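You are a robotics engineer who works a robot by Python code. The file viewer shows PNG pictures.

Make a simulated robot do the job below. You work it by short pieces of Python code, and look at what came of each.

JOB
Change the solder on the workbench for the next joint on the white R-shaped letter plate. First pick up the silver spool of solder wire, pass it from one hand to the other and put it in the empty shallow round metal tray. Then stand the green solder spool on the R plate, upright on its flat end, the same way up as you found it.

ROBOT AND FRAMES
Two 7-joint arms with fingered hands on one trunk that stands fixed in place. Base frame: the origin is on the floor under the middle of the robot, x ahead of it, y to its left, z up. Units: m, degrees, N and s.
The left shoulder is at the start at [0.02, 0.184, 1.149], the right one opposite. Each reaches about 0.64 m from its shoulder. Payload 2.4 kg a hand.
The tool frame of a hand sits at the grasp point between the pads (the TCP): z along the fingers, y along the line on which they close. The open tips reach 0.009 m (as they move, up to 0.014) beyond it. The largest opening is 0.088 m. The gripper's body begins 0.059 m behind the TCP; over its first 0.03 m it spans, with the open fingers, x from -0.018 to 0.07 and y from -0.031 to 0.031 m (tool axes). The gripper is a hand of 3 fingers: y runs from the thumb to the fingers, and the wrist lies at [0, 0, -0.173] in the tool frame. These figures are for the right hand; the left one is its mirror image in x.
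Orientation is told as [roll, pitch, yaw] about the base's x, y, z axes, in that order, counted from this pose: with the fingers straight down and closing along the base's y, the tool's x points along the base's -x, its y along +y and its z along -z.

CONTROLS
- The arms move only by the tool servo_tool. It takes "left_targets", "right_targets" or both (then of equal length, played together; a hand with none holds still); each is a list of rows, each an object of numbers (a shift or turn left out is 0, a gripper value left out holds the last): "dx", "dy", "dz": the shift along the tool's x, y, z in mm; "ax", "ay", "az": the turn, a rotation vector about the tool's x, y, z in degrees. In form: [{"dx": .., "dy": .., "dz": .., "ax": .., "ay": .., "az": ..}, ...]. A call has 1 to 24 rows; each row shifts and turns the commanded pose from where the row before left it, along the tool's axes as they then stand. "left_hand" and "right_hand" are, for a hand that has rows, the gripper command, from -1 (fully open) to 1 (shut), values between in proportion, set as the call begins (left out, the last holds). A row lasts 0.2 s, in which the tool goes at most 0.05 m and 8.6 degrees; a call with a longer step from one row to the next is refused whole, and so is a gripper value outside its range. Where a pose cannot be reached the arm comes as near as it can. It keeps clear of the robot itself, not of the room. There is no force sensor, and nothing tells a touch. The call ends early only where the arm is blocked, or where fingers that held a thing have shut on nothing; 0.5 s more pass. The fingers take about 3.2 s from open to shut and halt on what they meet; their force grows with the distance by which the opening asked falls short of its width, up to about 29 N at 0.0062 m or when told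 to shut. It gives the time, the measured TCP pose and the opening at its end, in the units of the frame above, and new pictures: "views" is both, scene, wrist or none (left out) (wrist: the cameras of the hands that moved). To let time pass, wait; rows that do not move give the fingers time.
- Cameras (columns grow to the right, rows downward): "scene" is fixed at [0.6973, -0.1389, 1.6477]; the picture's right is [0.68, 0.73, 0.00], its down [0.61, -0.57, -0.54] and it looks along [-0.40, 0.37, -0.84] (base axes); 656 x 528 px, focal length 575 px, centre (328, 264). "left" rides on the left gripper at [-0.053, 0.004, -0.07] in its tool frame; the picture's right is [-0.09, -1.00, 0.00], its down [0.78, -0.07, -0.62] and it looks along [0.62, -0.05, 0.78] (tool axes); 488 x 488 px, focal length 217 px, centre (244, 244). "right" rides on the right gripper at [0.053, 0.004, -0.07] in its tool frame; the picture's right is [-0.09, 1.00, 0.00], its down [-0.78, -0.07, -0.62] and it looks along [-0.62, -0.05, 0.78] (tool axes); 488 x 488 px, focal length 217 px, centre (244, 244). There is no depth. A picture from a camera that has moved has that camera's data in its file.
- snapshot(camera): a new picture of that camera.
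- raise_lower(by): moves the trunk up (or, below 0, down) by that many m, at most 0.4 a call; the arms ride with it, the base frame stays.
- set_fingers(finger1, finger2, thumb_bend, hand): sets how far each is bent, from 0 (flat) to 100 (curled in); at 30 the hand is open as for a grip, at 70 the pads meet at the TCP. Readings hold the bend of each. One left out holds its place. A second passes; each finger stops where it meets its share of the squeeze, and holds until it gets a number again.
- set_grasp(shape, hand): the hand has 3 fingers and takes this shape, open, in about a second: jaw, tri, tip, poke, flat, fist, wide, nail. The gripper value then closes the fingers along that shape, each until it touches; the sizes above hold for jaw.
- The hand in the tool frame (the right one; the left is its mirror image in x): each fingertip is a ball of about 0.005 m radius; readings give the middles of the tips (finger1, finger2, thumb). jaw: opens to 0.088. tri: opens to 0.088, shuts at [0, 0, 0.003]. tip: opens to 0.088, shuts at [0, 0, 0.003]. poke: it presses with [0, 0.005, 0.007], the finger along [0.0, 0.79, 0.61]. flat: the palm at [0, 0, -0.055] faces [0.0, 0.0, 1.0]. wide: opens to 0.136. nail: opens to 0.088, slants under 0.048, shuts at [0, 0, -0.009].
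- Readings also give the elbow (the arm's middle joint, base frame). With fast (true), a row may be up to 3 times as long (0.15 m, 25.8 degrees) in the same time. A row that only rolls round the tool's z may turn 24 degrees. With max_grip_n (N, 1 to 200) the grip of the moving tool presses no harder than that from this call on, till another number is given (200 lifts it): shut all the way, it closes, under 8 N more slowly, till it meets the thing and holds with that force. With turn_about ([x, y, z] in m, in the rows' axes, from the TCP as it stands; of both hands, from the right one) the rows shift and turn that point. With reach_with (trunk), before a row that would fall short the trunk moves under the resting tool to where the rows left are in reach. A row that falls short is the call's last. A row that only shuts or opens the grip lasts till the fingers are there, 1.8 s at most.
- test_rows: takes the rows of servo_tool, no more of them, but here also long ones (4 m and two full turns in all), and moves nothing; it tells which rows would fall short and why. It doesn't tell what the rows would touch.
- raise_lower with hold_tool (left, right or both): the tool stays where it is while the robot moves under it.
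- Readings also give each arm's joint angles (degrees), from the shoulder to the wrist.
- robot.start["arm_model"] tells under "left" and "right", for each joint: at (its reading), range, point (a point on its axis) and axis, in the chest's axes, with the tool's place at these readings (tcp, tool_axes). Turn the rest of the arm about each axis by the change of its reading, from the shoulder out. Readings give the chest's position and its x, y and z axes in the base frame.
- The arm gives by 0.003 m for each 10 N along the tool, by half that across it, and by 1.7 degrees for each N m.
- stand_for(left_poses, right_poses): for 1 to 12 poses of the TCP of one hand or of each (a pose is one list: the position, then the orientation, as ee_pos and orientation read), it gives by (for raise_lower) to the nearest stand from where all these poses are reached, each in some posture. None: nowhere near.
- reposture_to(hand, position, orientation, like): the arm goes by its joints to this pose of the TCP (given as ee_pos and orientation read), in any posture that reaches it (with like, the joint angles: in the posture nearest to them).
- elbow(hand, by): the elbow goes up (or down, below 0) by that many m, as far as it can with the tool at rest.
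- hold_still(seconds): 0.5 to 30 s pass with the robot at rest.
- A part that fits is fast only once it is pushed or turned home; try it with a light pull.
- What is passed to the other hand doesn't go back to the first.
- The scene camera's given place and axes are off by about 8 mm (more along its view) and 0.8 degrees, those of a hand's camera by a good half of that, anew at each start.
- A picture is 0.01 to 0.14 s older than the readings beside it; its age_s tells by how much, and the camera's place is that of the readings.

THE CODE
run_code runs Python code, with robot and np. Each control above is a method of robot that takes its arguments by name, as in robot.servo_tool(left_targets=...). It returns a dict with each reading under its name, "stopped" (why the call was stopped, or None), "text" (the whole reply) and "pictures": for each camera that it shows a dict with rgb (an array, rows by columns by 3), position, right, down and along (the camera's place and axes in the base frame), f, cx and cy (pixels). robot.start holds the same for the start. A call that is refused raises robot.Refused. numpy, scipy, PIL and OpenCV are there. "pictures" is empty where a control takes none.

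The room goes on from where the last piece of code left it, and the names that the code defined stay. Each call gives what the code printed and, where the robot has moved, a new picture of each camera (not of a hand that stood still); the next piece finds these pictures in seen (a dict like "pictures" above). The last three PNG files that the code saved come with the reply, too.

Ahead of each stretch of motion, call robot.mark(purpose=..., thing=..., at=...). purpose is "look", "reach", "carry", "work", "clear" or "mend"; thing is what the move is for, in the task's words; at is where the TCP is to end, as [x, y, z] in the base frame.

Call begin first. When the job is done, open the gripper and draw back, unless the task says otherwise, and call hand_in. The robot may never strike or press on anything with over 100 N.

Request:
begin()

```text
The code runs in /workdir/runs/start0.
clock: 0.0
left_ee_pos: [0.1208, 0.4477, 1.024]
left_orientation: [0.0, 0.0, 0.0]
left_gripper_width: 0.0882
left_shape: jaw
left_bend: [30.0, 30.0, 30.0]
left_fingertips: [[-0.0075, 0.0485, 0.0031], [0.0087, 0.0491, 0.003], [0.0001, -0.0499, 0.0027]]
left_joint angles: [137.2, 13.7, -80.0, 116.9, 51.7, -54.5, -23.6]
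left_elbow: [0.1766, 0.2682, 1.3133]
right_ee_pos: [0.2752, 0.0099, 1.0965]
right_orientation: [0.1, -0.1, 0.2]
right_gripper_width: 0.0878
right_shape: jaw
right_bend: [30.0, 30.0, 30.0]
right_fingertips: [[0.0074, 0.0486, 0.004], [-0.0079, 0.0485, 0.0035], [-0.0009, -0.0501, 0.0031]]
right_joint angles: [148.1, 0.5, 51.9, 97.9, -27.9, -64.3, -30.0]
right_elbow: [0.1604, -0.1639, 1.3413]
trunk travel left (down, up): [-0.362, 0.468]
chest position: [-0.0001, -0.0004, 1.1485]
chest axes: [[1.0, 0.0004, -0.0002], [-0.0004, 1.0, -0.0001], [0.0002, 0.0001, 1.0]]
at 0 s; pictures: scene, right, left
```

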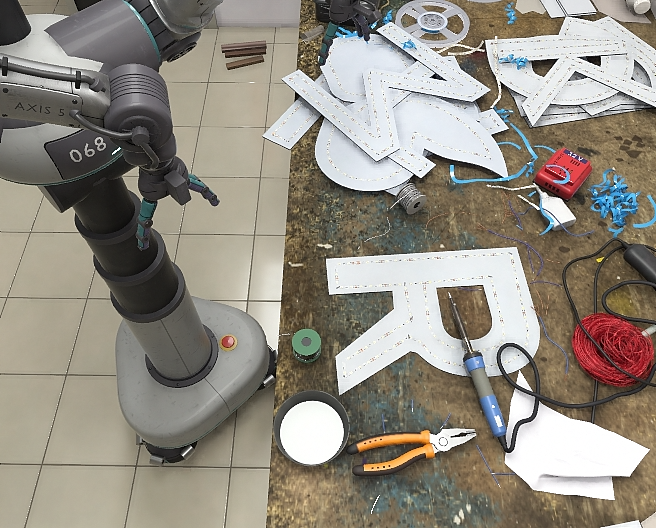

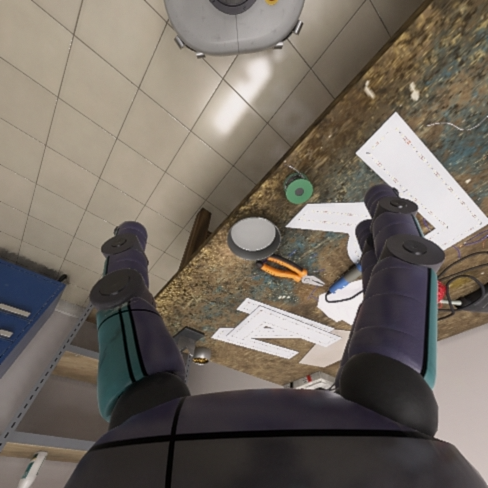

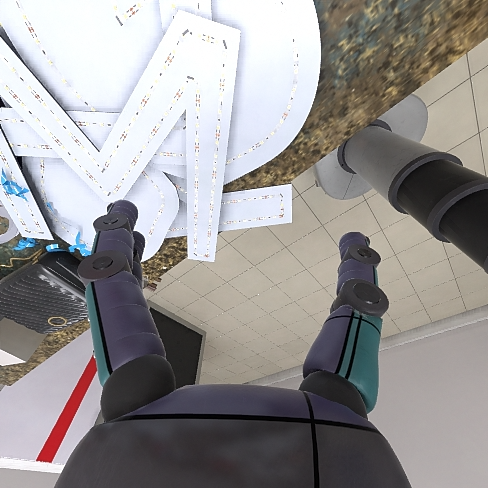

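```python
from PIL import Image
import json
S=robot.start
print(S.keys())
for k,p in S['pictures'].items():
    print(k,{a:(b if a!='rgb' else b.shape) for a,b in p.items()})
print(S['arm_model'])
def crop(p,box,name,s=4):
    im=Image.fromarray(p['rgb'] if isinstance(p,dict) else p).crop(box)
    im=im.resize((im.width*s,im.height*s),Image.BICUBIC); im.save(name)
sc=S['pictures']['scene']
crop(sc,(350,150,470,250),'a.png',8)
crop(sc,(260,310,400,480),'b.png',6)
crop(S['pictures']['right'],(210,100,450,320),'c.png',4)
```

```text
dict_keys(['stopped', 'text', 'clock', 'left_ee_pos', 'left_orientation', 'left_gripper_width', 'left_shape', 'left_bend', 'left_fingertips', 'left_joint angles', 'left_elbow', 'right_ee_pos', 'right_orientation', 'right_gripper_width', 'right_shape', 'right_bend', 'right_fingertips', 'right_joint angles', 'right_elbow', 'trunk travel left (down, up)', 'chest position', 'chest axes', 'pictures', 'arm_model'])
scene {'position': array([ 0.6973, -0.1389,  1.6477]), 'right': array([0.6821, 0.7313, 0.    ]), 'down': array([ 0.6147, -0.5734, -0.5416]), 'along': array([-0.3961,  0.3694, -0.8406]), 'f': 575.2, 'cx': 328.0, 'cy': 264.0, 'age_s': 0.03, 'rgb': (528, 656, 3)}
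right {'position': array([0.2221, 0.0137, 1.164 ]), 'right': array([ 0.0836,  0.9965, -0.    ]), 'down': array([ 0.7793, -0.0653,  0.6231]), 'along': array([ 0.6209, -0.0522, -0.7821]), 'f': 216.6, 'cx': 244.0, 'cy': 244.0, 'age_s': 0.016, 'rgb': (488, 488, 3)}
left {'position': array([0.1732, 0.4525, 1.0932]), 'right': array([ 8.460e-02, -9.964e-01,  1.000e-04]), 'down': array([-0.7811, -0.0663,  0.6209]), 'along': array([-0.6186, -0.0526, -0.7839]), 'f': 216.6, 'cx': 244.0, 'cy': 244.0, 'age_s': 0.013, 'rgb': (488, 488, 3)}
{'left': {'at': [137.19, 13.7, -79.98, 116.91, 51.72, -54.5, -23.64], 'range': [[-66.0, 170.0], [-23.0, 147.0], [-147.0, 147.0], [2.0, 144.0], [-164.0, 164.0], [-115.0, 115.0], [-172.0, 172.0]], 'point': [[0.0198, 0.123, 0.0003], [0.0198, 0.1842, 0.0003], [0.0671, 0.2012, 0.0514], [0.1768, 0.2659, 0.1632], [0.1689, 0.3354, 0.1354], [0.1199, 0.4475, 0.0483], [0.1199, 0.4475, -0.0067]], 'axis': [[0.0, -1.0, -0.0001], [-0.7338, -0.0001, 0.6794], [-0.6601, -0.2367, -0.713], [-0.7506, 0.169, 0.6388], [0.3261, -0.746, 0.5806], [0.9161, 0.4009, 0.0005], [-0.0004, -0.0004, 1.0]], 'slides': [False, False, False, False, False, False, False], 'tcp': [0.12, 0.4475, -0.1248], 'tool_axes': [[-1.0, 0.0002, -0.0004], [0.0002, 1.0, 0.0004], [0.0004, 0.0004, -1.0]]}, 'right': {'at': [148.11, 0.52, 51.93, 97.87, -27.91, -64.27, -29.97], 'range': [[-66.0, 170.0], [-23.0, 147.0], [-147.0, 147.0], [2.0, 144.0], [-164.0, 164.0], [-115.0, 115.0], [-172.0, 172.0]], 'point': [[0.0198, -0.1233, 0.0002], [0.0198, -0.1845, 0.0002], [0.0577, -0.1851, 0.0611], [0.1599, -0.166, 0.195], [0.2073, -0.1083, 0.1853], [0.2749, 0.009, 0.1203], [0.275, 0.009, 0.0653]], 'axis': [[0.0, -1.0, -0.0001], [0.8492, 0.0001, -0.5281], [0.5281, -0.0092, 0.8491], [-0.6656, 0.6165, 0.4206], [0.4501,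 0.7811, -0.4327], [0.8668, -0.4986, 0.0015], [0.0021, 0.0005, -1.0]], 'slides': [False, False, False, False, False, False, False], 'tcp': [0.2752, 0.0091, -0.0528], 'tool_axes': [[-1.0, -0.001, -0.0021], [-0.001, 1.0, 0.0005], [0.0021, 0.0005, -1.0]]}}
at 0 s; pictures: a.png, b.png, c.png
```

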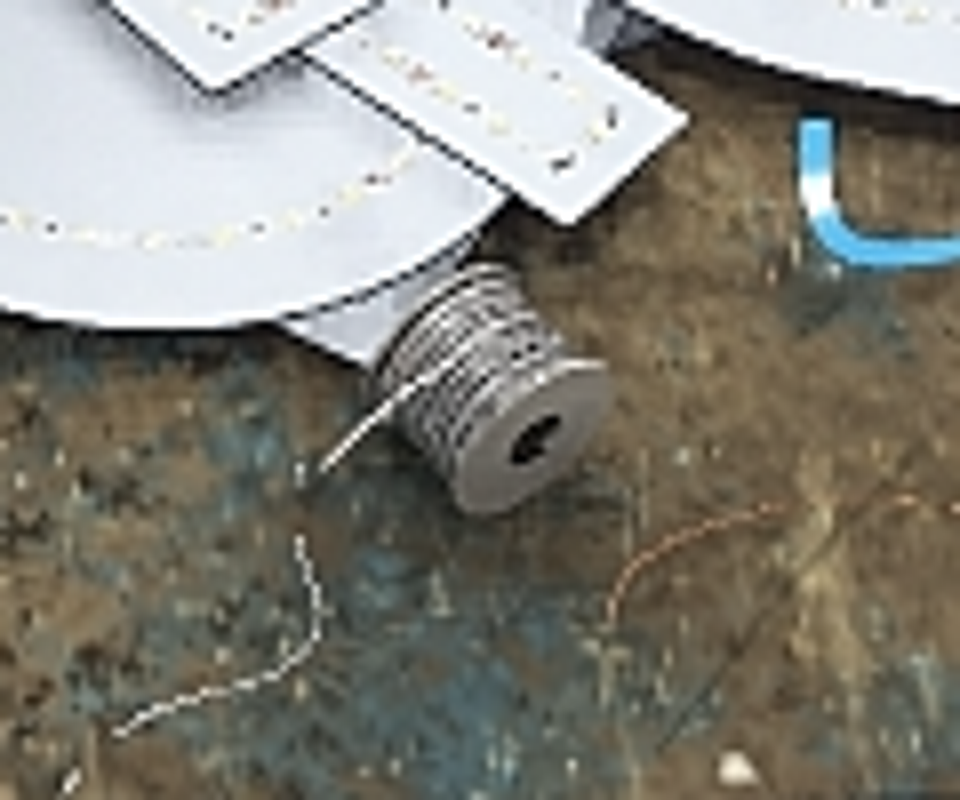

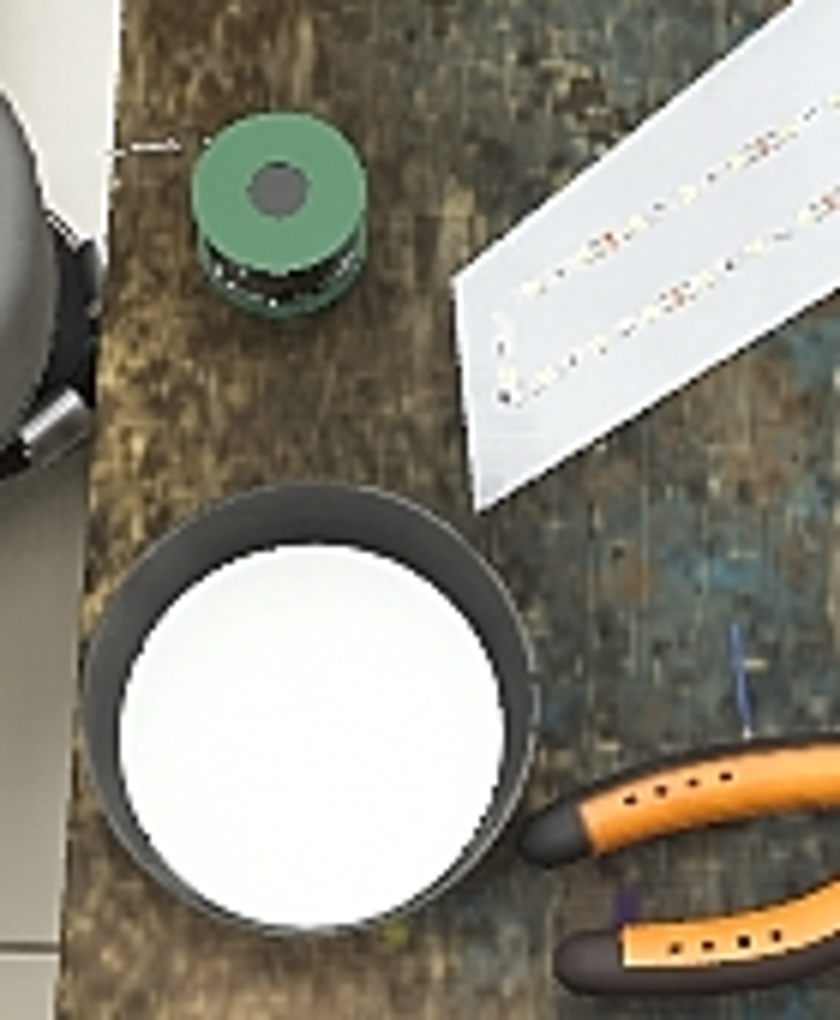

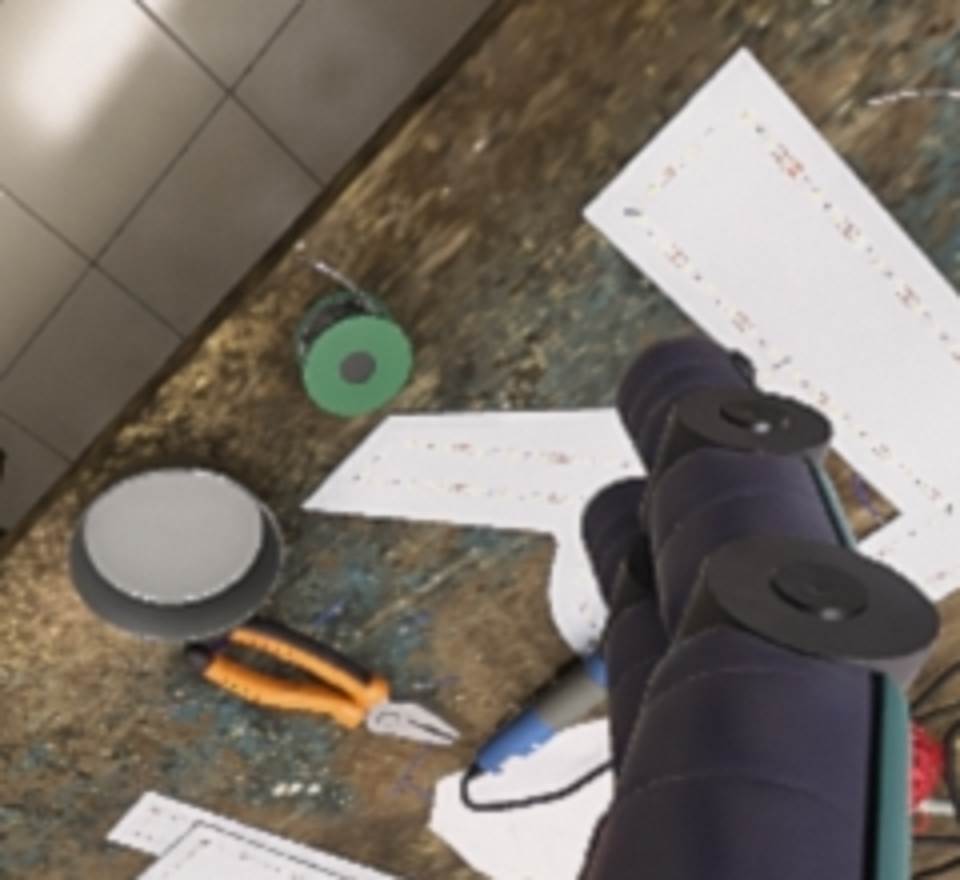

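```python
def ray(p,u,v):
    d=p['along']+p['right']*(u-p['cx'])/p['f']+p['down']*(v-p['cy'])/p['f']
    return np.array(p['position']),d/np.linalg.norm(d)
def tri(*obs):
    A=np.zeros((3,3));b=np.zeros(3);R=[]
    for p,u,v in obs:
        o,d=ray(p,u,v);M=np.eye(3)-np.outer(d,d);A+=M;b+=M@o;R.append((o,M))
    x=np.linalg.solve(A,b)
    return x.round(4),[round(float(np.linalg.norm(M@(x-o))),4) for o,M in R]
def onz(p,u,v,z):
    o,d=ray(p,u,v);return o+d*(z-o[2])/d[2]
def proj(p,x):
    r=np.array(x)-p['position'];z=r@p['along']
    return np.stack([p['cx']+p['f']*(r@p['right'])/z,p['cy']+p['f']*(r@p['down'])/z],-1)
r0=S['pictures']['right'];l0=S['pictures']['left']
for n,a,b in [('foot1',(326.3,258.8),(396,111.75)),('foot2',(329,294.5),(355.75,153.25)),('leg1',(335.6,356.5),(307,204)),('leg2',(339.7,395.3),(285.75,226.75)),('green',(306.3,341.5),(299.5,191.75)),('traybot',(312,432.5),(253.3,234)),('pliertip',(476.5,434),(324.5,284.3))]:
    print(n,tri((sc,*a),(r0,*b)))
crop(sc,(250,20,450,200),'a.png',5)
crop(l0,(0,0,330,290),'b.png',3)
crop(sc,(310,230,560,410),'c.png',4)
```

```text
foot1 (array([0.2865, 0.2372, 0.7937]), [0.0041, 0.0041])
foot2 (array([0.3422, 0.1916, 0.7933]), [0.0037, 0.0037])
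leg1 (array([0.4313, 0.1218, 0.791 ]), [0.0041, 0.0041])
leg2 (array([0.4819, 0.0828, 0.7896]), [0.0037, 0.0037])
green (array([0.3903, 0.0976, 0.82  ]), [0.0031, 0.0031])
traybot (array([0.4949, 0.0137, 0.7893]), [0.003, 0.003])
pliertip (array([0.6649, 0.1877, 0.7952]), [0.0042, 0.0042])
at 0 s; pictures: a.png, b.png, c.png
```

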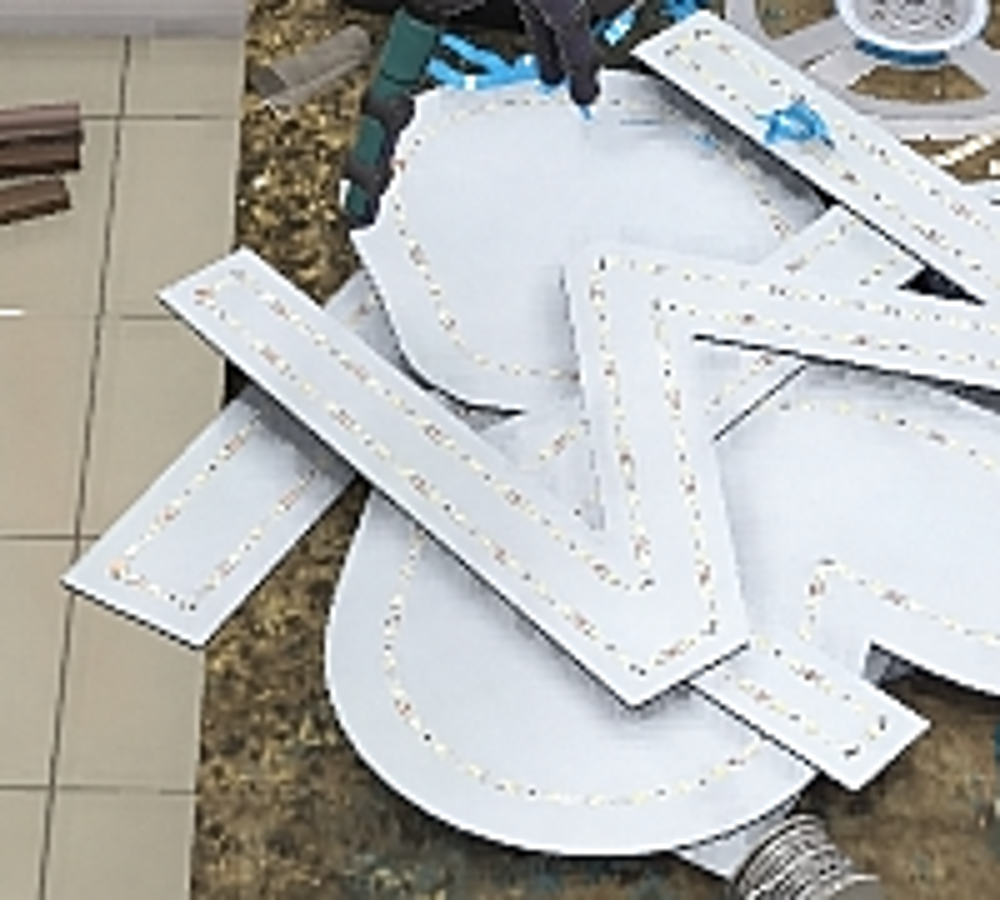

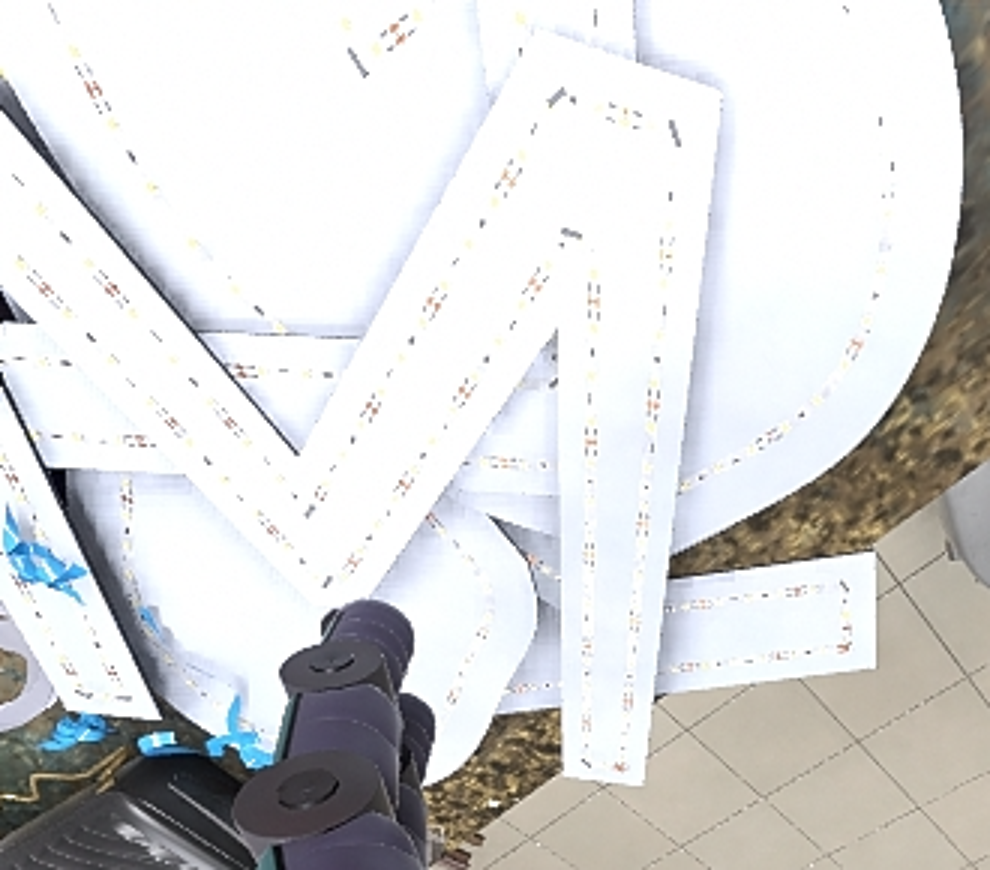

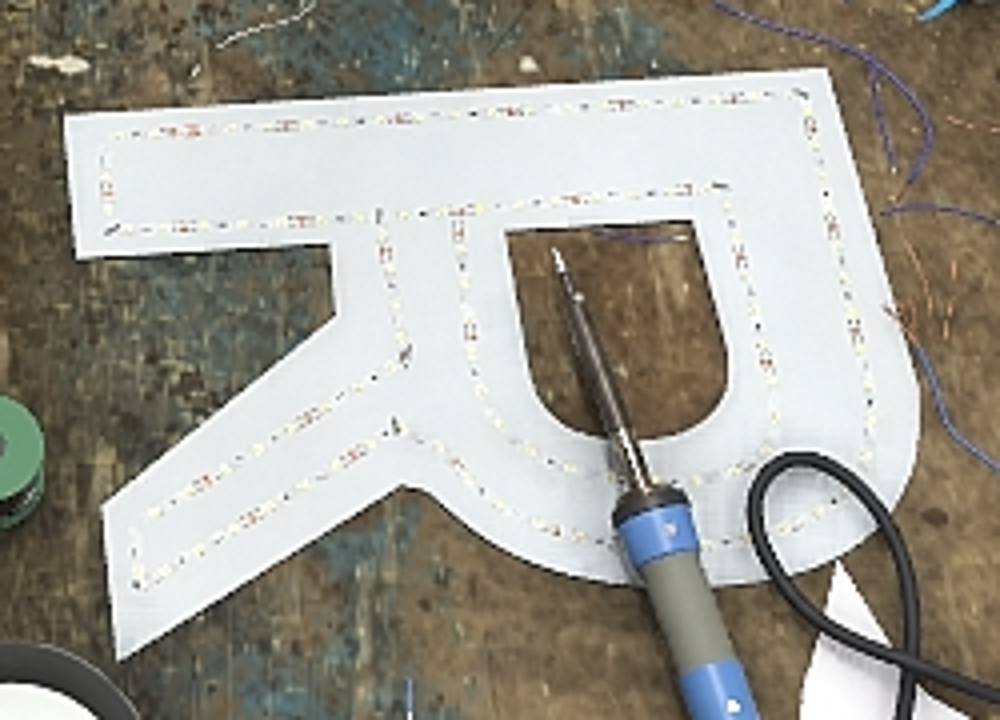

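```python
for n,a,b in [('M1',(399.6,148.6),(178.3,9.7)),('M2',(376.8,161.2),(240.7,31)),('M3',(281.6,79),(214.7,261.7)),('M4',(298.6,69.8),(188,258.7)),('L1',(262.6,136.2),(292,222.3)),('L2',(290,149),(291.3,183.7))]:
    print(n,tri((sc,*a),(l0,*b)))
zt=0.79
for n,uv,z in [('flange c',(350+535/8,150+437/8),zt+.023),('flange a',(350+462/8,150+503/8),zt+.023),('flange b',(350+607/8,150+368/8),zt+.023),('far a',(350+372/8,150+390/8),zt+.023),('far b',(350+510/8,150+268/8),zt+.023),
  ('green l',(260+192/6,310+192/6),.82),('green r',(260+367/6,310+192/6),.82),('tray l',(260+84/6,310+705/6),.81),('tray r',(260+540/6,310+705/6),.81),('tray t',(260+312/6,310+481/6),.81),('tray b',(260+312/6,310+935/6),.81),('edge1',(298,30),zt),('edge2',(267,527),zt)]:
    print(n,onz(sc,*uv,z).round(4))
from scipy.spatial.transform import Rotation as Rot
R0=np.diag([-1.,1,-1])
def Rof(o): return Rot.from_euler('xyz',o,degrees=True).as_matrix()@R0
def oof(R): return Rot.from_matrix(R@R0.T).as_euler('xyz',degrees=True)
for h in ['left','right']:
    R=Rof(S[h+'_orientation']);P=np.array(S[h+'_ee_pos'])
    print(h,[proj(sc,P+R@np.array(t)).round(1) for t in S[h+'_fingertips']])
crop(sc,(110,130,240,260),'a.png',8)
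crop(sc,(300,0,400,80),'b.png',8)
```

```text
M1 (array([0.2092, 0.5104, 0.8241]), [0.0018, 0.0018])
M2 (array([0.2006, 0.4564, 0.8208]), [0.0022, 0.0022])
M3 (array([-0.1117,  0.4831,  0.8046]), [0.0085, 0.0085])
M4 (array([-0.111 ,  0.5323,  0.8023]), [0.0089, 0.0089])
L1 (array([-0.0223,  0.3539,  0.7884]), [0.0066, 0.0066])
L2 (array([0.0465, 0.3704, 0.7929]), [0.0066, 0.0066])
flange c [0.3206 0.4372 0.813 ]
flange a [0.3222 0.4107 0.813 ]
flange b [0.3182 0.4648 0.813 ]
far a [0.2853 0.4198 0.813 ]
far b [0.2821 0.4708 0.813 ]
green l [0.3754 0.0837 0.82  ]
green r [0.4068 0.1173 0.82  ]
tray l [ 0.4569 -0.0229  0.81  ]
tray r [0.5328 0.0585 0.81  ]
tray t [0.4526 0.0561 0.81  ]
tray b [ 0.5352 -0.0187  0.81  ]
edge1 [-0.2454  0.6417  0.79  ]
edge2 [ 0.5496 -0.1155  0.79  ]
left [array([372.5,  45.7]), array([366.1,  41.2]), array([327.5,  69.1])]
right [array([207.5, 201.9]), array([214.9, 208.8]), array([143.2, 251. ])]
at 0 s; pictures: a.png, b.png
```

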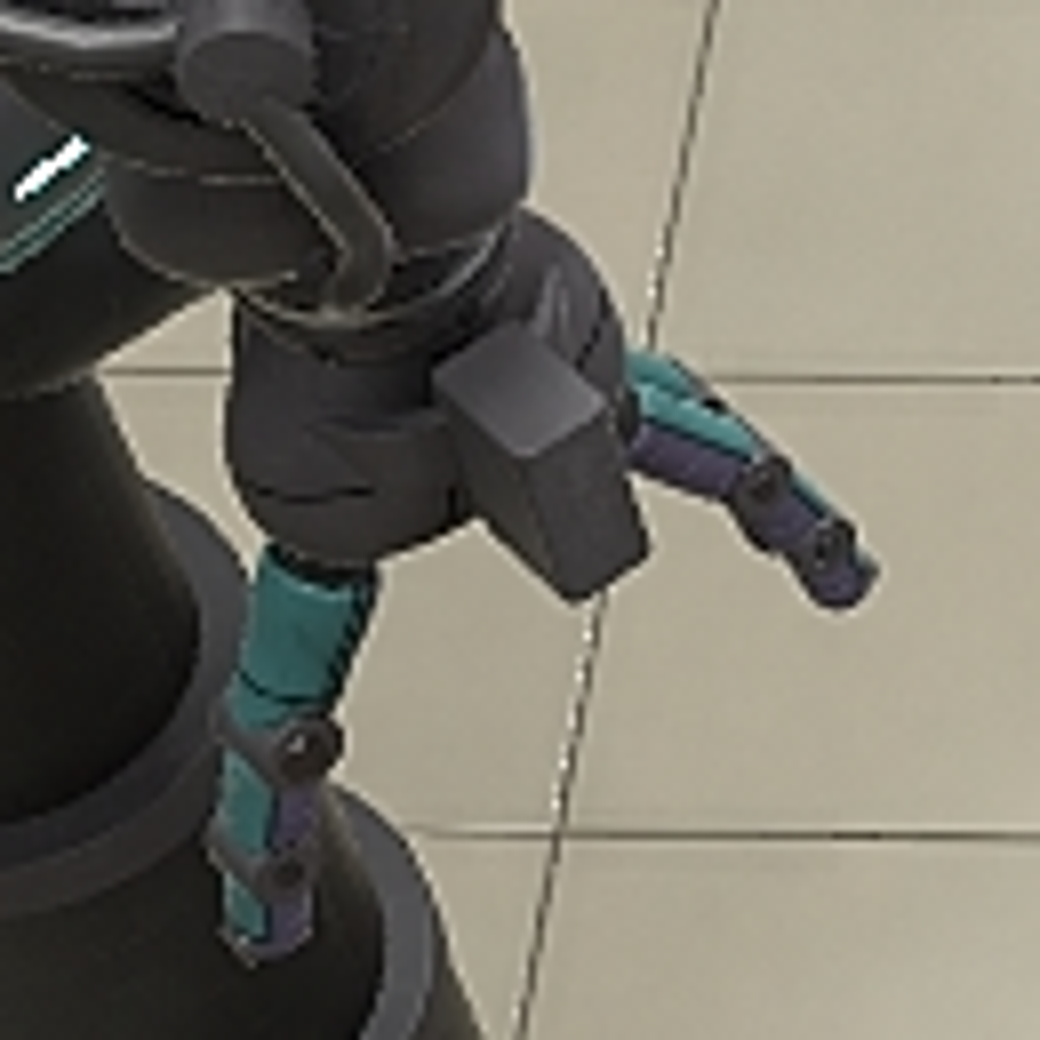

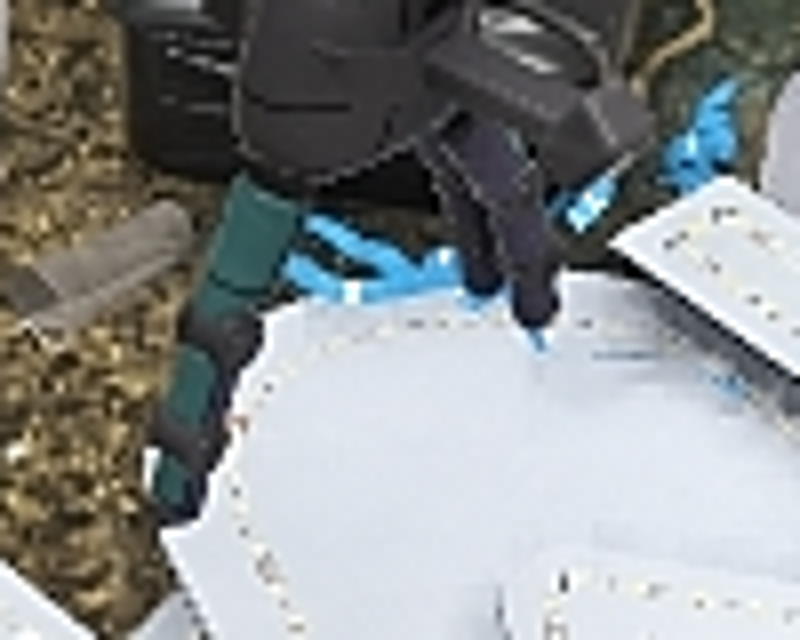

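```python
from scipy.optimize import least_squares
def corr(p,c):
    # c: rotvec(3, rad) and shift(3) in camera axes
    B=np.stack([p['right'],p['down'],p['along']],1)
    B2=B@Rot.from_rotvec(c[:3]).as_matrix()
    q=dict(p);q['position']=p['position']+B@c[3:];q['right'],q['down'],q['along']=B2.T
    return q
OBS={}  # name -> list of (cam, pic, uv)
def add(n,cam,p,uv): OBS.setdefault(n,[]).append((cam,p,np.array(uv,float)))
for n,a,b in [('foot1',(326,258.8),(396,111.75)),('foot2',(329.2,294.8),(355.75,153.25)),('leg1',(335.6,356.7),(307,204)),('leg2',(339.6,395.3),(285.75,226.75)),('green',(306.3,341.5),(299.5,191.75)),('traybot',(312,432.2),(253.3,234.3)),('pliertip',(476.5,434),(324.5,284.3))]:
    add(n,'scene',sc,a);add(n,'right',r0,b)
for n,a,b in [('M1',(399.6,148.6),(178.3,9.7)),('M2',(376.8,161.2),(240.7,31)),('M3',(281.6,79),(214.7,261.7)),('M4',(298.6,69.8),(188,258.7)),('L1',(262.6,136.2),(292,222.3)),('L2',(290,149),(291.3,183.7))]:
    add(n,'scene',sc,a);add(n,'left',l0,b)
def tips(r,h):
    R=Rof(r[h+'_orientation']);P=np.array(r[h+'_ee_pos']);return [P+R@np.array(t) for t in r[h+'_fingertips']]
KN=[]
tl,tr=tips(S,'left'),tips(S,'right')
KN+=[('scene',sc,tr[2],(142.9,246),1.2),('scene',sc,tr[1],(215,202.3),1.2),('scene',sc,tl[2],(322.3,62.5),1.2),('scene',sc,tl[0],(367,38.3),1.2),('scene',sc,tl[1],(360.5,34.3),1.2)]
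CI={'scene':0,'left':1,'right':2}
FLAT=['foot1','foot2','leg1','leg2']
def BA(verbose=True):
    names=[n for n in OBS if len(OBS[n])>1]
    x0=np.concatenate([np.zeros(18)]+[tri(*[(p,*uv) for c,p,uv in OBS[n]])[0] for n in names])
    sig=np.array([np.radians(.5)]*3+[.005,.005,.009]+([np.radians(.3)]*3+[.003,.003,.004])*2)
    def f(x):
        C=x[:18].reshape(3,6);X=x[18:].reshape(-1,3);r=[x[:18]/sig]
        for n,P in zip(names,X):
            for c,p,uv in OBS[n]: r.append((proj(corr(p,C[CI[c]]),P)-uv)/.7)
        for c,p,P,uv,s in KN: r.append((proj(corr(p,C[CI[c]]),P)-np.array(uv))/s)
        z=np.array([X[names.index(n)][2] for n in FLAT if n in names]);r.append((z-z.mean())/.0005)
        return np.concatenate(r)
    s=least_squares(f,x0,x_scale=.01)
    C=s.x[:18].reshape(3,6);X=dict(zip(names,s.x[18:].reshape(-1,3)))
    sd=np.sqrt(np.diag(np.linalg.inv(s.jac.T@s.jac)))[18:].reshape(-1,3)
    if verbose:
        print('cost',2*s.cost,'dof',len(s.fun)-len(s.x))
        for c in CI: print(c,np.degrees(C[CI[c],:3]).round(2),(C[CI[c],3:]*1000).round(1))
        for n,e in zip(names,sd): print(n,X[n].round(4),(e*1000).round(1),[(proj(corr(p,C[CI[c]]),X[n])-uv).round(1).tolist() for c,p,uv in OBS[n]])
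        print([(proj(corr(p,C[CI[c]]),P)-np.array(uv)).round(1).tolist() for c,p,P,uv,s_ in KN])
    return C,X
C,X=BA()
for h,p in [('left',l0),('right',r0)]:
    R=Rof(S[h+'_orientation']);P=np.array(S[h+'_ee_pos'])
    print(h,R.T@(p['position']-P),[proj(p,t).round(1) for t in tips(S,h)])
```

```text
cost 10.31194131348082 dof 27
scene [-0.61  0.35  0.71] [-2.5  2.1 -6.8]
left [-0.02 -0.02 -0.06] [-0.9  0.1 -1.4]
right [ 0.03 -0.11  0.06] [-0.3  0.   1. ]
foot1 [0.2905 0.241  0.7769] [2.8 3.1 5.6] [[0.1, 0.0], [-0.0, -0.1]]
foot2 [0.3479 0.1938 0.7769] [2.4 2.7 5.6] [[0.0, -0.1], [-0.1, 0.1]]
leg1 [0.4386 0.1207 0.7769] [2.3 2.3 5.6] [[-0.2, 0.2], [0.3, 0.0]]
leg2 [0.4896 0.0801 0.7769] [2.4 2.2 5.6] [[-0.1, 0.1], [0.1, 0.0]]
green [0.3963 0.0964 0.8068] [2.3 2.1 5.4] [[-0.0, 0.0], [0.0, 0.0]]
traybot [0.5023 0.0093 0.7786] [2.5 2.  5.8] [[0.0, -0.0], [-0.1, -0.0]]
pliertip [0.6767 0.1855 0.7832] [3.  3.3 6.4] [[0.1, -0.2], [-0.4, -0.0]]
M1 [0.2142 0.5185 0.8005] [2.4 2.9 4.3] [[0.3, -0.1], [0.1, 0.1]]
M2 [0.205  0.4597 0.8008] [2.5 2.6 4.1] [[-0.5, 0.0], [-0.2, -0.1]]
M3 [-0.1052  0.4844  0.8001] [5.8 3.6 6.1] [[0.1, 0.1], [-0.0, 0.1]]
M4 [-0.1045  0.534   0.7972] [6.8 4.5 7.2] [[0.0, 0.1], [-0.0, 0.1]]
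L1 [-0.0201  0.3544  0.7794] [3.9 2.5 4.8] [[-0.1, -0.1], [-0.0, -0.1]]
L2 [0.048  0.371  0.7804] [3.3 2.4 4.5] [[0.1, 0.1], [0.0, 0.1]]
[[0.2, -0.5], [-1.5, 0.5], [0.7, -0.0], [0.5, 0.3], [0.5, -0.2]]
left [-0.0524  0.0048 -0.0692] [array([119.2, 210.5]), array([128. , 243.9]), array([362.2, 244. ])]
right [ 0.05296852  0.0041033  -0.06758549] [array([372.2, 212.4]), array([362.4, 244.7]), array([127.9, 248. ])]
at 0 s; pictures: none, as the robot has not moved
```

```python
from PIL import ImageDraw
def cc(p,c): return corr(p,C[CI[c]])
scc=cc(sc,'scene');zt=.775
for n,uv,z in [('flange c',(350+535/8,150+437/8),zt+.027),('flange a',(350+462/8,150+503/8),zt+.027),('flange b',(350+607/8,150+368/8),zt+.027),('far a',(350+372/8,150+390/8),zt+.027),('far b',(350+510/8,150+268/8),zt+.027),
  ('green l',(260+192/6,310+192/6),.807),('green r',(260+367/6,310+192/6),.807),('tray l',(260+84/6,310+705/6),.8),('tray r',(260+540/6,310+705/6),.8),('tray t',(260+312/6,310+481/6),.8),('tray b',(260+312/6,310+935/6),.8)]:
    print(n,onz(scc,*uv,z).round(4))
def circ(c,a,r,n=48):
    a=np.array(a,float);a/=np.linalg.norm(a);u=np.cross(a,[.3,.2,.9]);u/=np.linalg.norm(u);v=np.cross(a,u)
    t=np.linspace(0,2*np.pi,n+1)[:,None];return np.array(c)+r*(u*np.cos(t)+v*np.sin(t))
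def over(p,box,name,curves,s=8):
    im=Image.fromarray(p['rgb']).crop(box);im=im.resize((im.width*s,im.height*s),Image.BICUBIC);d=ImageDraw.Draw(im)
    for cu,col in curves:
        q=(proj(p,np.atleast_2d(cu))-np.array(box[:2]))*s
        for x,y in q: d.ellipse((x-1.5,y-1.5,x+1.5,y+1.5),fill=col)
    im.save(name)
fc=onz(scc,350+535/8,150+437/8,zt+.027)
a=np.array([np.cos(np.radians(0)),np.sin(np.radians(0)),0])
over(scc,(375,170,440,225),'a.png',[(circ(fc,a,.027),'red'),(circ(fc-a*.044,a,.027),'yellow')],14)

AM=S['arm_model']
def fk(h,q,chest):
    m=AM[h];T=np.eye(4);pts=[]
    for i in range(7):
        p=np.array(m['point'][i]);ax=np.array(m['axis'][i]);ax/=np.linalg.norm(ax)
        pts.append(T[:3,:3]@p+T[:3,3]+chest)
        R=Rot.from_rotvec(ax*np.radians(q[i]-m['at'][i])).as_matrix()
        A=np.eye(4);A[:3,:3]=R;A[:3,3]=p-R@p;T=T@A
    return T[:3,:3]@np.array(m['tcp'])+T[:3,3]+chest,T[:3,:3]@np.array(m['tool_axes']).T,np.array(pts)
print(robot.stand_for(left_poses=[[.305,.445,.805,0,0,0]],right_poses=[[.502,.009,.805,0,-35,22]])['text'])
print(robot.stand_for(left_poses=[[.305,.445,.805,0,0,0],[.396,.096,.79,0,0,0]])['text'])
print(robot.stand_for(right_poses=[[.502,.009,.805,0,-30,22]])['text'])
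```

```text
flange c [0.3327 0.4354 0.802 ]
flange a [0.3338 0.4087 0.802 ]
flange b [0.3308 0.4631 0.802 ]
far a [0.2969 0.4183 0.802 ]
far b [0.2946 0.4695 0.802 ]
green l [0.3811 0.0792 0.807 ]
green r [0.4134 0.1129 0.807 ]
tray l [ 0.4629 -0.0306  0.8   ]
tray r [0.5411 0.0509 0.8   ]
tray t [0.4599 0.0494 0.8   ]
tray b [ 0.5424 -0.0274  0.8   ]
by: -0.2
by: -0.2
by: -0.2
at 0 s; pictures: scene, a.png
```

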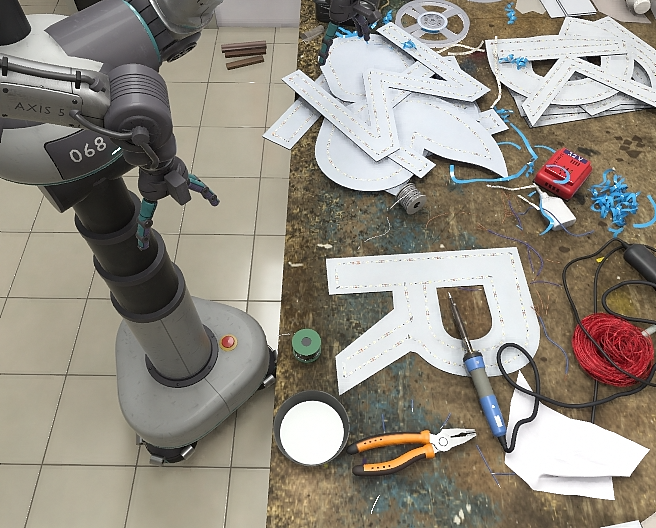

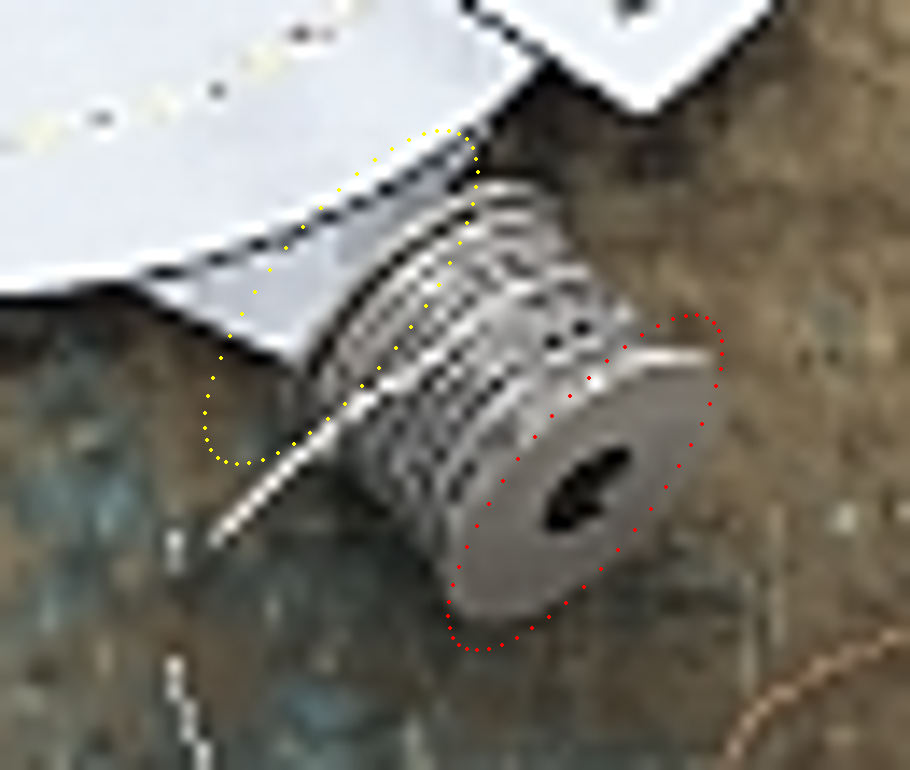

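```python
near=np.array([(705,362),(720,400),(700,470),(650,540),(590,590),(520,617),(480,612),(455,580),(459,520),(492,460),(550,407),(620,370),(670,359)])/14+[375,170]
far=np.array([(297,370),(325,305),(385,238),(450,195),(500,180),(545,190)])/14+[375,170]
def dcurve(p,cu,pts):
    q=proj(p,cu);A=q[:-1];B=q[1:]-A
    t=np.clip(((pts[:,None]-A)*B).sum(-1)/(B*B).sum(-1),0,1)
    return np.linalg.norm(pts[:,None]-A-t[...,None]*B,axis=-1).min(1)
def f(x):
    c=np.array([x[0],x[1],zt+x[3]]);a=np.array([np.cos(x[2]),np.sin(x[2]),0])
    return np.concatenate([dcurve(scc,circ(c+a*x[4]/2,a,x[3],100),near),dcurve(scc,circ(c-a*x[4]/2,a,x[3],100),far)])
s=least_squares(f,[.312,.44,-.25,.025,.04],x_scale=[.01,.01,.2,.01,.01]);print(s.x,np.degrees(s.x[2]),s.fun.round(2))
x=s.x;SPc=np.array([x[0],x[1],zt+x[3]]);SPa=np.array([np.cos(x[2]),np.sin(x[2]),0])
over(scc,(375,170,440,225),'a.png',[(circ(SPc+SPa*x[4]/2,SPa,x[3]),'red'),(circ(SPc-SPa*x[4]/2,SPa,x[3]),'yellow')],14)
def ik(h,P,o,q0,dz=0):
    chest=np.array([0,0,1.1485+dz]);Rt=Rof(o) if len(np.shape(o))==1 else o
    rg=np.array(AM[h]['range'])
    def g(q):
        p,R,_=fk(h,q,chest)
        return np.concatenate([(p-P)*1000,np.degrees(Rot.from_matrix(R@Rt.T).as_rotvec())*3,(q-q0)*.01])
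    s=least_squares(g,np.clip(q0,rg[:,0]+1,rg[:,1]-1),bounds=(rg[:,0],rg[:,1]))
    return s.x.round(0),round(float(np.linalg.norm(s.fun[:6])),1),fk(h,s.x,chest)[2][[3,5]].round(3).tolist()
ql=np.array(S['left_joint angles']);qr=np.array(S['right_joint angles'])
for dz in [0,-.1,-.15,-.2]:
    print(dz,ik('left',SPc,[0,0,-12],ql,dz))
    print(dz,ik('left',[.396,.096,.79],[0,0,-30],ql,dz))
    for t in [25,35]: print(dz,t,ik('right',[.502,.009,.805],[0,-t,22],qr,dz))
```

```text
[ 0.31379652  0.44152013 -0.2179509   0.02304652  0.03602561] -12.487666643664237 [0.05 0.49 0.05 0.49 0.74 0.48 0.13 0.74 0.07 0.61 0.57 0.26 0.   0.34
 0.04 0.16 0.22 0.08 0.39]
0 (array([ 83.,  19., -45.,  57.,  70., -51.,   6.]), 0.0, [[0.235, 0.281, 1.103], [0.314, 0.442, 0.971]])
0 (array([ 90., -23., -19.,  57.,  33., -38.,  56.]), 0.0, [[0.243, 0.099, 1.125], [0.396, 0.096, 0.963]])
0 25 (array([ 70., -16.,  39.,  13., -53., -34., -81.]), 17.6, [[0.225, -0.102, 1.053], [0.414, -0.027, 0.964]])
0 35 (array([ 68., -16.,  35.,  13., -53., -24., -79.]), 3.0, [[0.221, -0.104, 1.044], [0.407, -0.029, 0.947]])
-0.1 (array([103.,  14., -52.,  74.,  63., -56.,   2.]), 0.0, [[0.244, 0.263, 1.084], [0.314, 0.442, 0.971]])
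-0.1 (array([114., -23., -10.,  76.,  28., -41.,  55.]), 0.0, [[0.233, 0.095, 1.115], [0.396, 0.096, 0.963]])
-0.1 25 (array([ 92., -12.,  37.,  35., -49., -41., -73.]), 0.0, [[0.251, -0.12, 1.037], [0.434, -0.018, 0.962]])
-0.1 35 (array([100., -10.,  27.,  55., -60., -19., -52.]), 0.0, [[0.253, -0.129, 1.068], [0.41, -0.028, 0.947]])
-0.15 (array([110.,  12., -57.,  77.,  59., -62.,   3.]), 0.0, [[0.241, 0.254, 1.065], [0.314, 0.442, 0.971]])
-0.15 (array([123., -23.,  -8.,  79.,  27., -46.,  55.]), 0.0, [[0.219, 0.094, 1.098], [0.396, 0.096, 0.963]])
-0.15 25 (array([102.,  -9.,  39.,  42., -48., -44., -71.]), 0.0, [[0.252, -0.129, 1.026], [0.434, -0.018, 0.962]])
-0.15 35 (array([109.,  -8.,  31.,  61., -58., -24., -53.]), 0.0, [[0.25, -0.139, 1.054], [0.41, -0.028, 0.947]])
-0.2 (array([116.,   9., -63.,  78.,  56., -68.,   4.]), 0.0, [[0.234, 0.246, 1.04], [0.314, 0.442, 0.971]])
-0.2 (array([131., -23.,  -8.,  80.,  27., -54.,  56.]), 0.0, [[0.204, 0.094, 1.075], [0.396, 0.096, 0.963]])
-0.2 25 (array([108.,  -8.,  42.,  44., -46., -50., -73.]), 0.0, [[0.248, -0.132, 1.004], [0.434, -0.018, 0.962]])
-0.2 35 (array([115.,  -5.,  36.,  63., -55., -30., -57.]), 0.0, [[0.243, -0.148, 1.031], [0.41, -0.028, 0.947]])
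at 0 s; pictures: a.png
```

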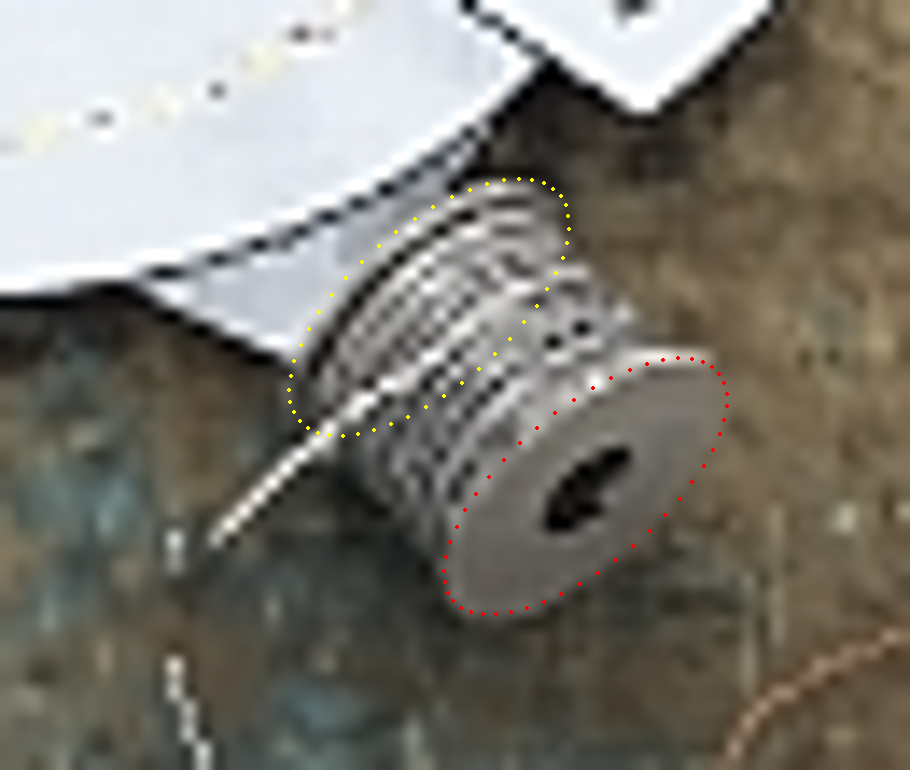

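```python
from scipy.spatial.transform import Slerp
def Rz(a): return Rot.from_euler('z',a,degrees=True).as_matrix()
def Rx(a): return Rot.from_euler('x',a,degrees=True).as_matrix()
def Ry(a): return Rot.from_euler('y',a,degrees=True).as_matrix()
def pose(r,h): return np.array(r[h+'_ee_pos']),Rof(r[h+'_orientation'])
def seg(A,B,n=None,step=.035,ang=7):
    d=np.linalg.norm(B[0]-A[0]);t=np.degrees(Rot.from_matrix(A[1].T@B[1]).magnitude())
    n=n or max(1,int(np.ceil(max(d/step,t/ang))))
    sl=Slerp([0,1],Rot.from_matrix([A[1],B[1]]))
    return [(A[0]+(B[0]-A[0])*s,sl(s).as_matrix()) for s in np.linspace(0,1,n+1)[1:]]
def rows(A,path):
    out=[]
    for B in path:
        d=A[1].T@(B[0]-A[0])*1000;w=np.degrees(Rot.from_matrix(A[1].T@B[1]).as_rotvec())
        out.append(dict(zip(['dx','dy','dz','ax','ay','az'],[round(float(v),3) for v in [*d,*w]])));A=B
    return out
def sf(h,P,R,dz):
    return robot.stand_for(**{h+'_poses':[[float(v) for v in [P[0],P[1],P[2]-dz,*oof(R)]]]})['text']
dz=-.13
print('silver',sf('left',SPc,Rof([0,0,-12.5]),dz))
for o in [[0,0,0],[0,0,-30],[0,0,-60],[0,-10,-20],[0,-20,-20]]:
    print('green',o,sf('left',[.396,.096,.79],Rof(o),dz),ik('left',[.396,.096,.79],o,ql,dz))
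for t in [20,25,30,35,40]: print('tray',t,sf('right',[.502,.009,.802],Rof([0,-t,22]),dz))
for H in [(.36,.10,.93),(.38,.05,.93),(.33,.12,.93)]:
  for phi in [0,-20]:
    RL=Rz(phi)@Rx(-55)@R0
    print(H,phi,'L',sf('left',H,RL,dz),ik('left',H,RL,np.array([108,12,-55,76,60,-60,3.]),dz))
    for yw in [90,-90]:
        RR=Rz(phi)@Rx(60)@Rz(yw)@R0
        print('   R',yw,sf('right',H,RR,dz),ik('right',H,RR,qr,dz))
```

```text
silver by: 0.0
green [0, 0, 0] by: 0.0 (array([120., -23.,  -9.,  78.,  28., -44.,  85.]), 0.0, [[0.225, 0.094, 1.106], [0.396, 0.096, 0.963]])
green [0, 0, -30] by: 0.0 (array([120., -23.,  -9.,  78.,  28., -44.,  55.]), 0.0, [[0.225, 0.094, 1.106], [0.396, 0.096, 0.963]])
green [0, 0, -60] by: 0.0 (array([120., -23.,  -9.,  78.,  28., -44.,  25.]), 0.0, [[0.225, 0.094, 1.106], [0.396, 0.096, 0.963]])
green [0, -10, -20] by: 0.0 (array([125., -23.,  -6.,  90.,  42., -29.,  51.]), 0.0, [[0.217, 0.093, 1.123], [0.368, 0.106, 0.96]])
green [0, -20, -20] by: 0.0 (array([127., -23.,  -5., 101.,  77., -19.,  16.]), 0.0, [[0.211, 0.093, 1.132], [0.34, 0.116, 0.953]])
tray 20 by: None
tray 25 by: None
tray 30 by: 0.0
tray 35 by: -0.1
tray 40 by: -0.1
(0.36, 0.1, 0.93) 0 L by: 0.0 (array([135.,  -7., -21.,  97.,  73., -84.,  37.]), 0.0, [[0.206, 0.163, 1.169], [0.36, 0.242, 1.029]])
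   R 90 by: 0.0 (array([  93.,   21.,   85.,   89.,  -50.,  -33., -133.]), 0.0, [[0.253, -0.244, 1.03], [0.36, -0.05, 1.017]])
   R -90 by: 0.0 (array([114.,  13.,  55.,  89.,  11., -25.,   2.]), 0.0, [[0.243, -0.218, 1.102], [0.36, -0.05, 1.017]])
(0.36, 0.1, 0.93) -20 L by: 0.0 (array([125.,  -9., -25.,  77.,  66., -99.,  35.]), 0.0, [[0.228, 0.159, 1.136], [0.408, 0.233, 1.029]])
   R 90 by: 0.0 (array([127.,   7.,  44., 105., -65.,  11., -80.]), 0.0, [[0.222, -0.196, 1.149], [0.309, -0.041, 1.017]])
   R -90 by: 0.0 (array([119.,  14.,  55., 105.,  14.,   4.,  13.]), 0.0, [[0.234, -0.223, 1.121], [0.309, -0.041, 1.017]])
(0.38, 0.05, 0.93) 0 L by: 0.0 (array([133., -12., -15.,  91.,  77., -79.,  45.]), 0.0, [[0.209, 0.142, 1.162], [0.38, 0.192, 1.029]])
   R 90 by: 0.0 (array([  92.,   28.,   86.,   87.,  -44.,  -40., -143.]), 0.0, [[0.243, -0.275, 1.026], [0.38, -0.1, 1.017]])
   R -90 by: 0.0 (array([115.,  20.,  52.,  87.,  10., -33.,  -1.]), 0.0, [[0.237, -0.248, 1.1], [0.38, -0.1, 1.017]])
(0.38, 0.05, 0.93) -20 L by: 0.0 (array([122., -13., -21.,  69.,  70., -97.,  44.]), 0.0, [[0.232, 0.139, 1.123], [0.428, 0.183, 1.029]])
   R 90 by: 0.0 (array([129.,  14.,  37., 105., -98.,  16., -52.]), 0.0, [[0.216, -0.227, 1.152], [0.329, -0.091, 1.017]])
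   R -90 by: 0.0 (array([119.,  24.,  51., 105.,  12.,  -4.,   9.]), 0.0, [[0.226, -0.261, 1.116], [0.329, -0.091, 1.017]])
(0.33, 0.12, 0.93) 0 L by: 0.0 (array([138.,  -6., -24., 106.,  71., -85.,  31.]), 0.0, [[0.196, 0.17, 1.182], [0.33, 0.262, 1.029]])
   R 90 by: 0.0 (array([  97.,   19.,   81.,   96.,  -57.,  -26., -122.]), 0.0, [[0.254, -0.237, 1.042], [0.33, -0.03, 1.017]])
   R -90 by: 0.0 (array([115.,  12.,  57.,  96.,  12., -17.,   4.]), 0.0, [[0.241, -0.212, 1.109], [0.33, -0.03, 1.017]])
(0.33, 0.12, 0.93) -20 L by: 0.0 (array([130.,  -8., -26.,  89.,  62., -98.,  27.]), 0.0, [[0.218, 0.163, 1.153], [0.378, 0.253, 1.029]])
   R 90 by: 0.0 (array([136.,  -3.,  39., 110., -51.,  21., -83.]), 0.0, [[0.2, -0.155, 1.175], [0.279, -0.021, 1.017]])
   R -90 by: 0.0 (array([120.,  11.,  57., 110.,  14.,  12.,  16.]), 0.0, [[0.233, -0.208, 1.127], [0.279, -0.021, 1.017]])
at 0 s; pictures: scene
```

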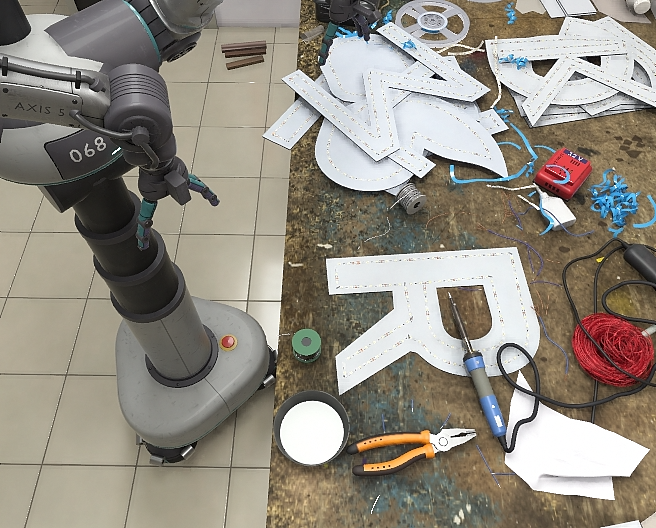

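```python
robot.mark(purpose='reach',thing='silver spool of solder wire',at=[0.314,0.442,0.797])
r=robot.raise_lower(by=-0.13);print(r['text'])
r1=r
```

```text
clock: 2.2
left_ee_pos: [0.1218, 0.447, 0.8931]
left_orientation: [0.0, 0.0, 0.0]
left_gripper_width: 0.0882
left_shape: jaw
left_bend: [30.0, 30.0, 30.0]
left_fingertips: [[-0.0075, 0.0485, 0.0031], [0.0087, 0.0491, 0.003], [0.0001, -0.0499, 0.0027]]
left_joint angles: [137.2, 13.7, -79.9, 116.8, 51.6, -54.5, -23.4]
left_elbow: [0.1779, 0.2692, 1.1807]
right_ee_pos: [0.2746, 0.0098, 0.9656]
right_orientation: [0.2, -0.1, 0.2]
right_gripper_width: 0.0878
right_shape: jaw
right_bend: [30.0, 30.0, 30.0]
right_fingertips: [[0.0074, 0.0486, 0.004], [-0.0079, 0.0485, 0.0035], [-0.0009, -0.0501, 0.0031]]
right_joint angles: [148.1, 0.6, 52.1, 98.0, -28.0, -64.3, -29.8]
right_elbow: [0.162, -0.1656, 1.2153]
trunk travel left (down, up): [-0.232, 0.598]
chest position: [0.0003, 0.0001, 1.0196]
chest axes: [[1.0, 0.0, -0.0002], [0.0, 1.0, -0.0002], [0.0002, 0.0002, 1.0]]
at 2 s; pictures: scene, right, left
```

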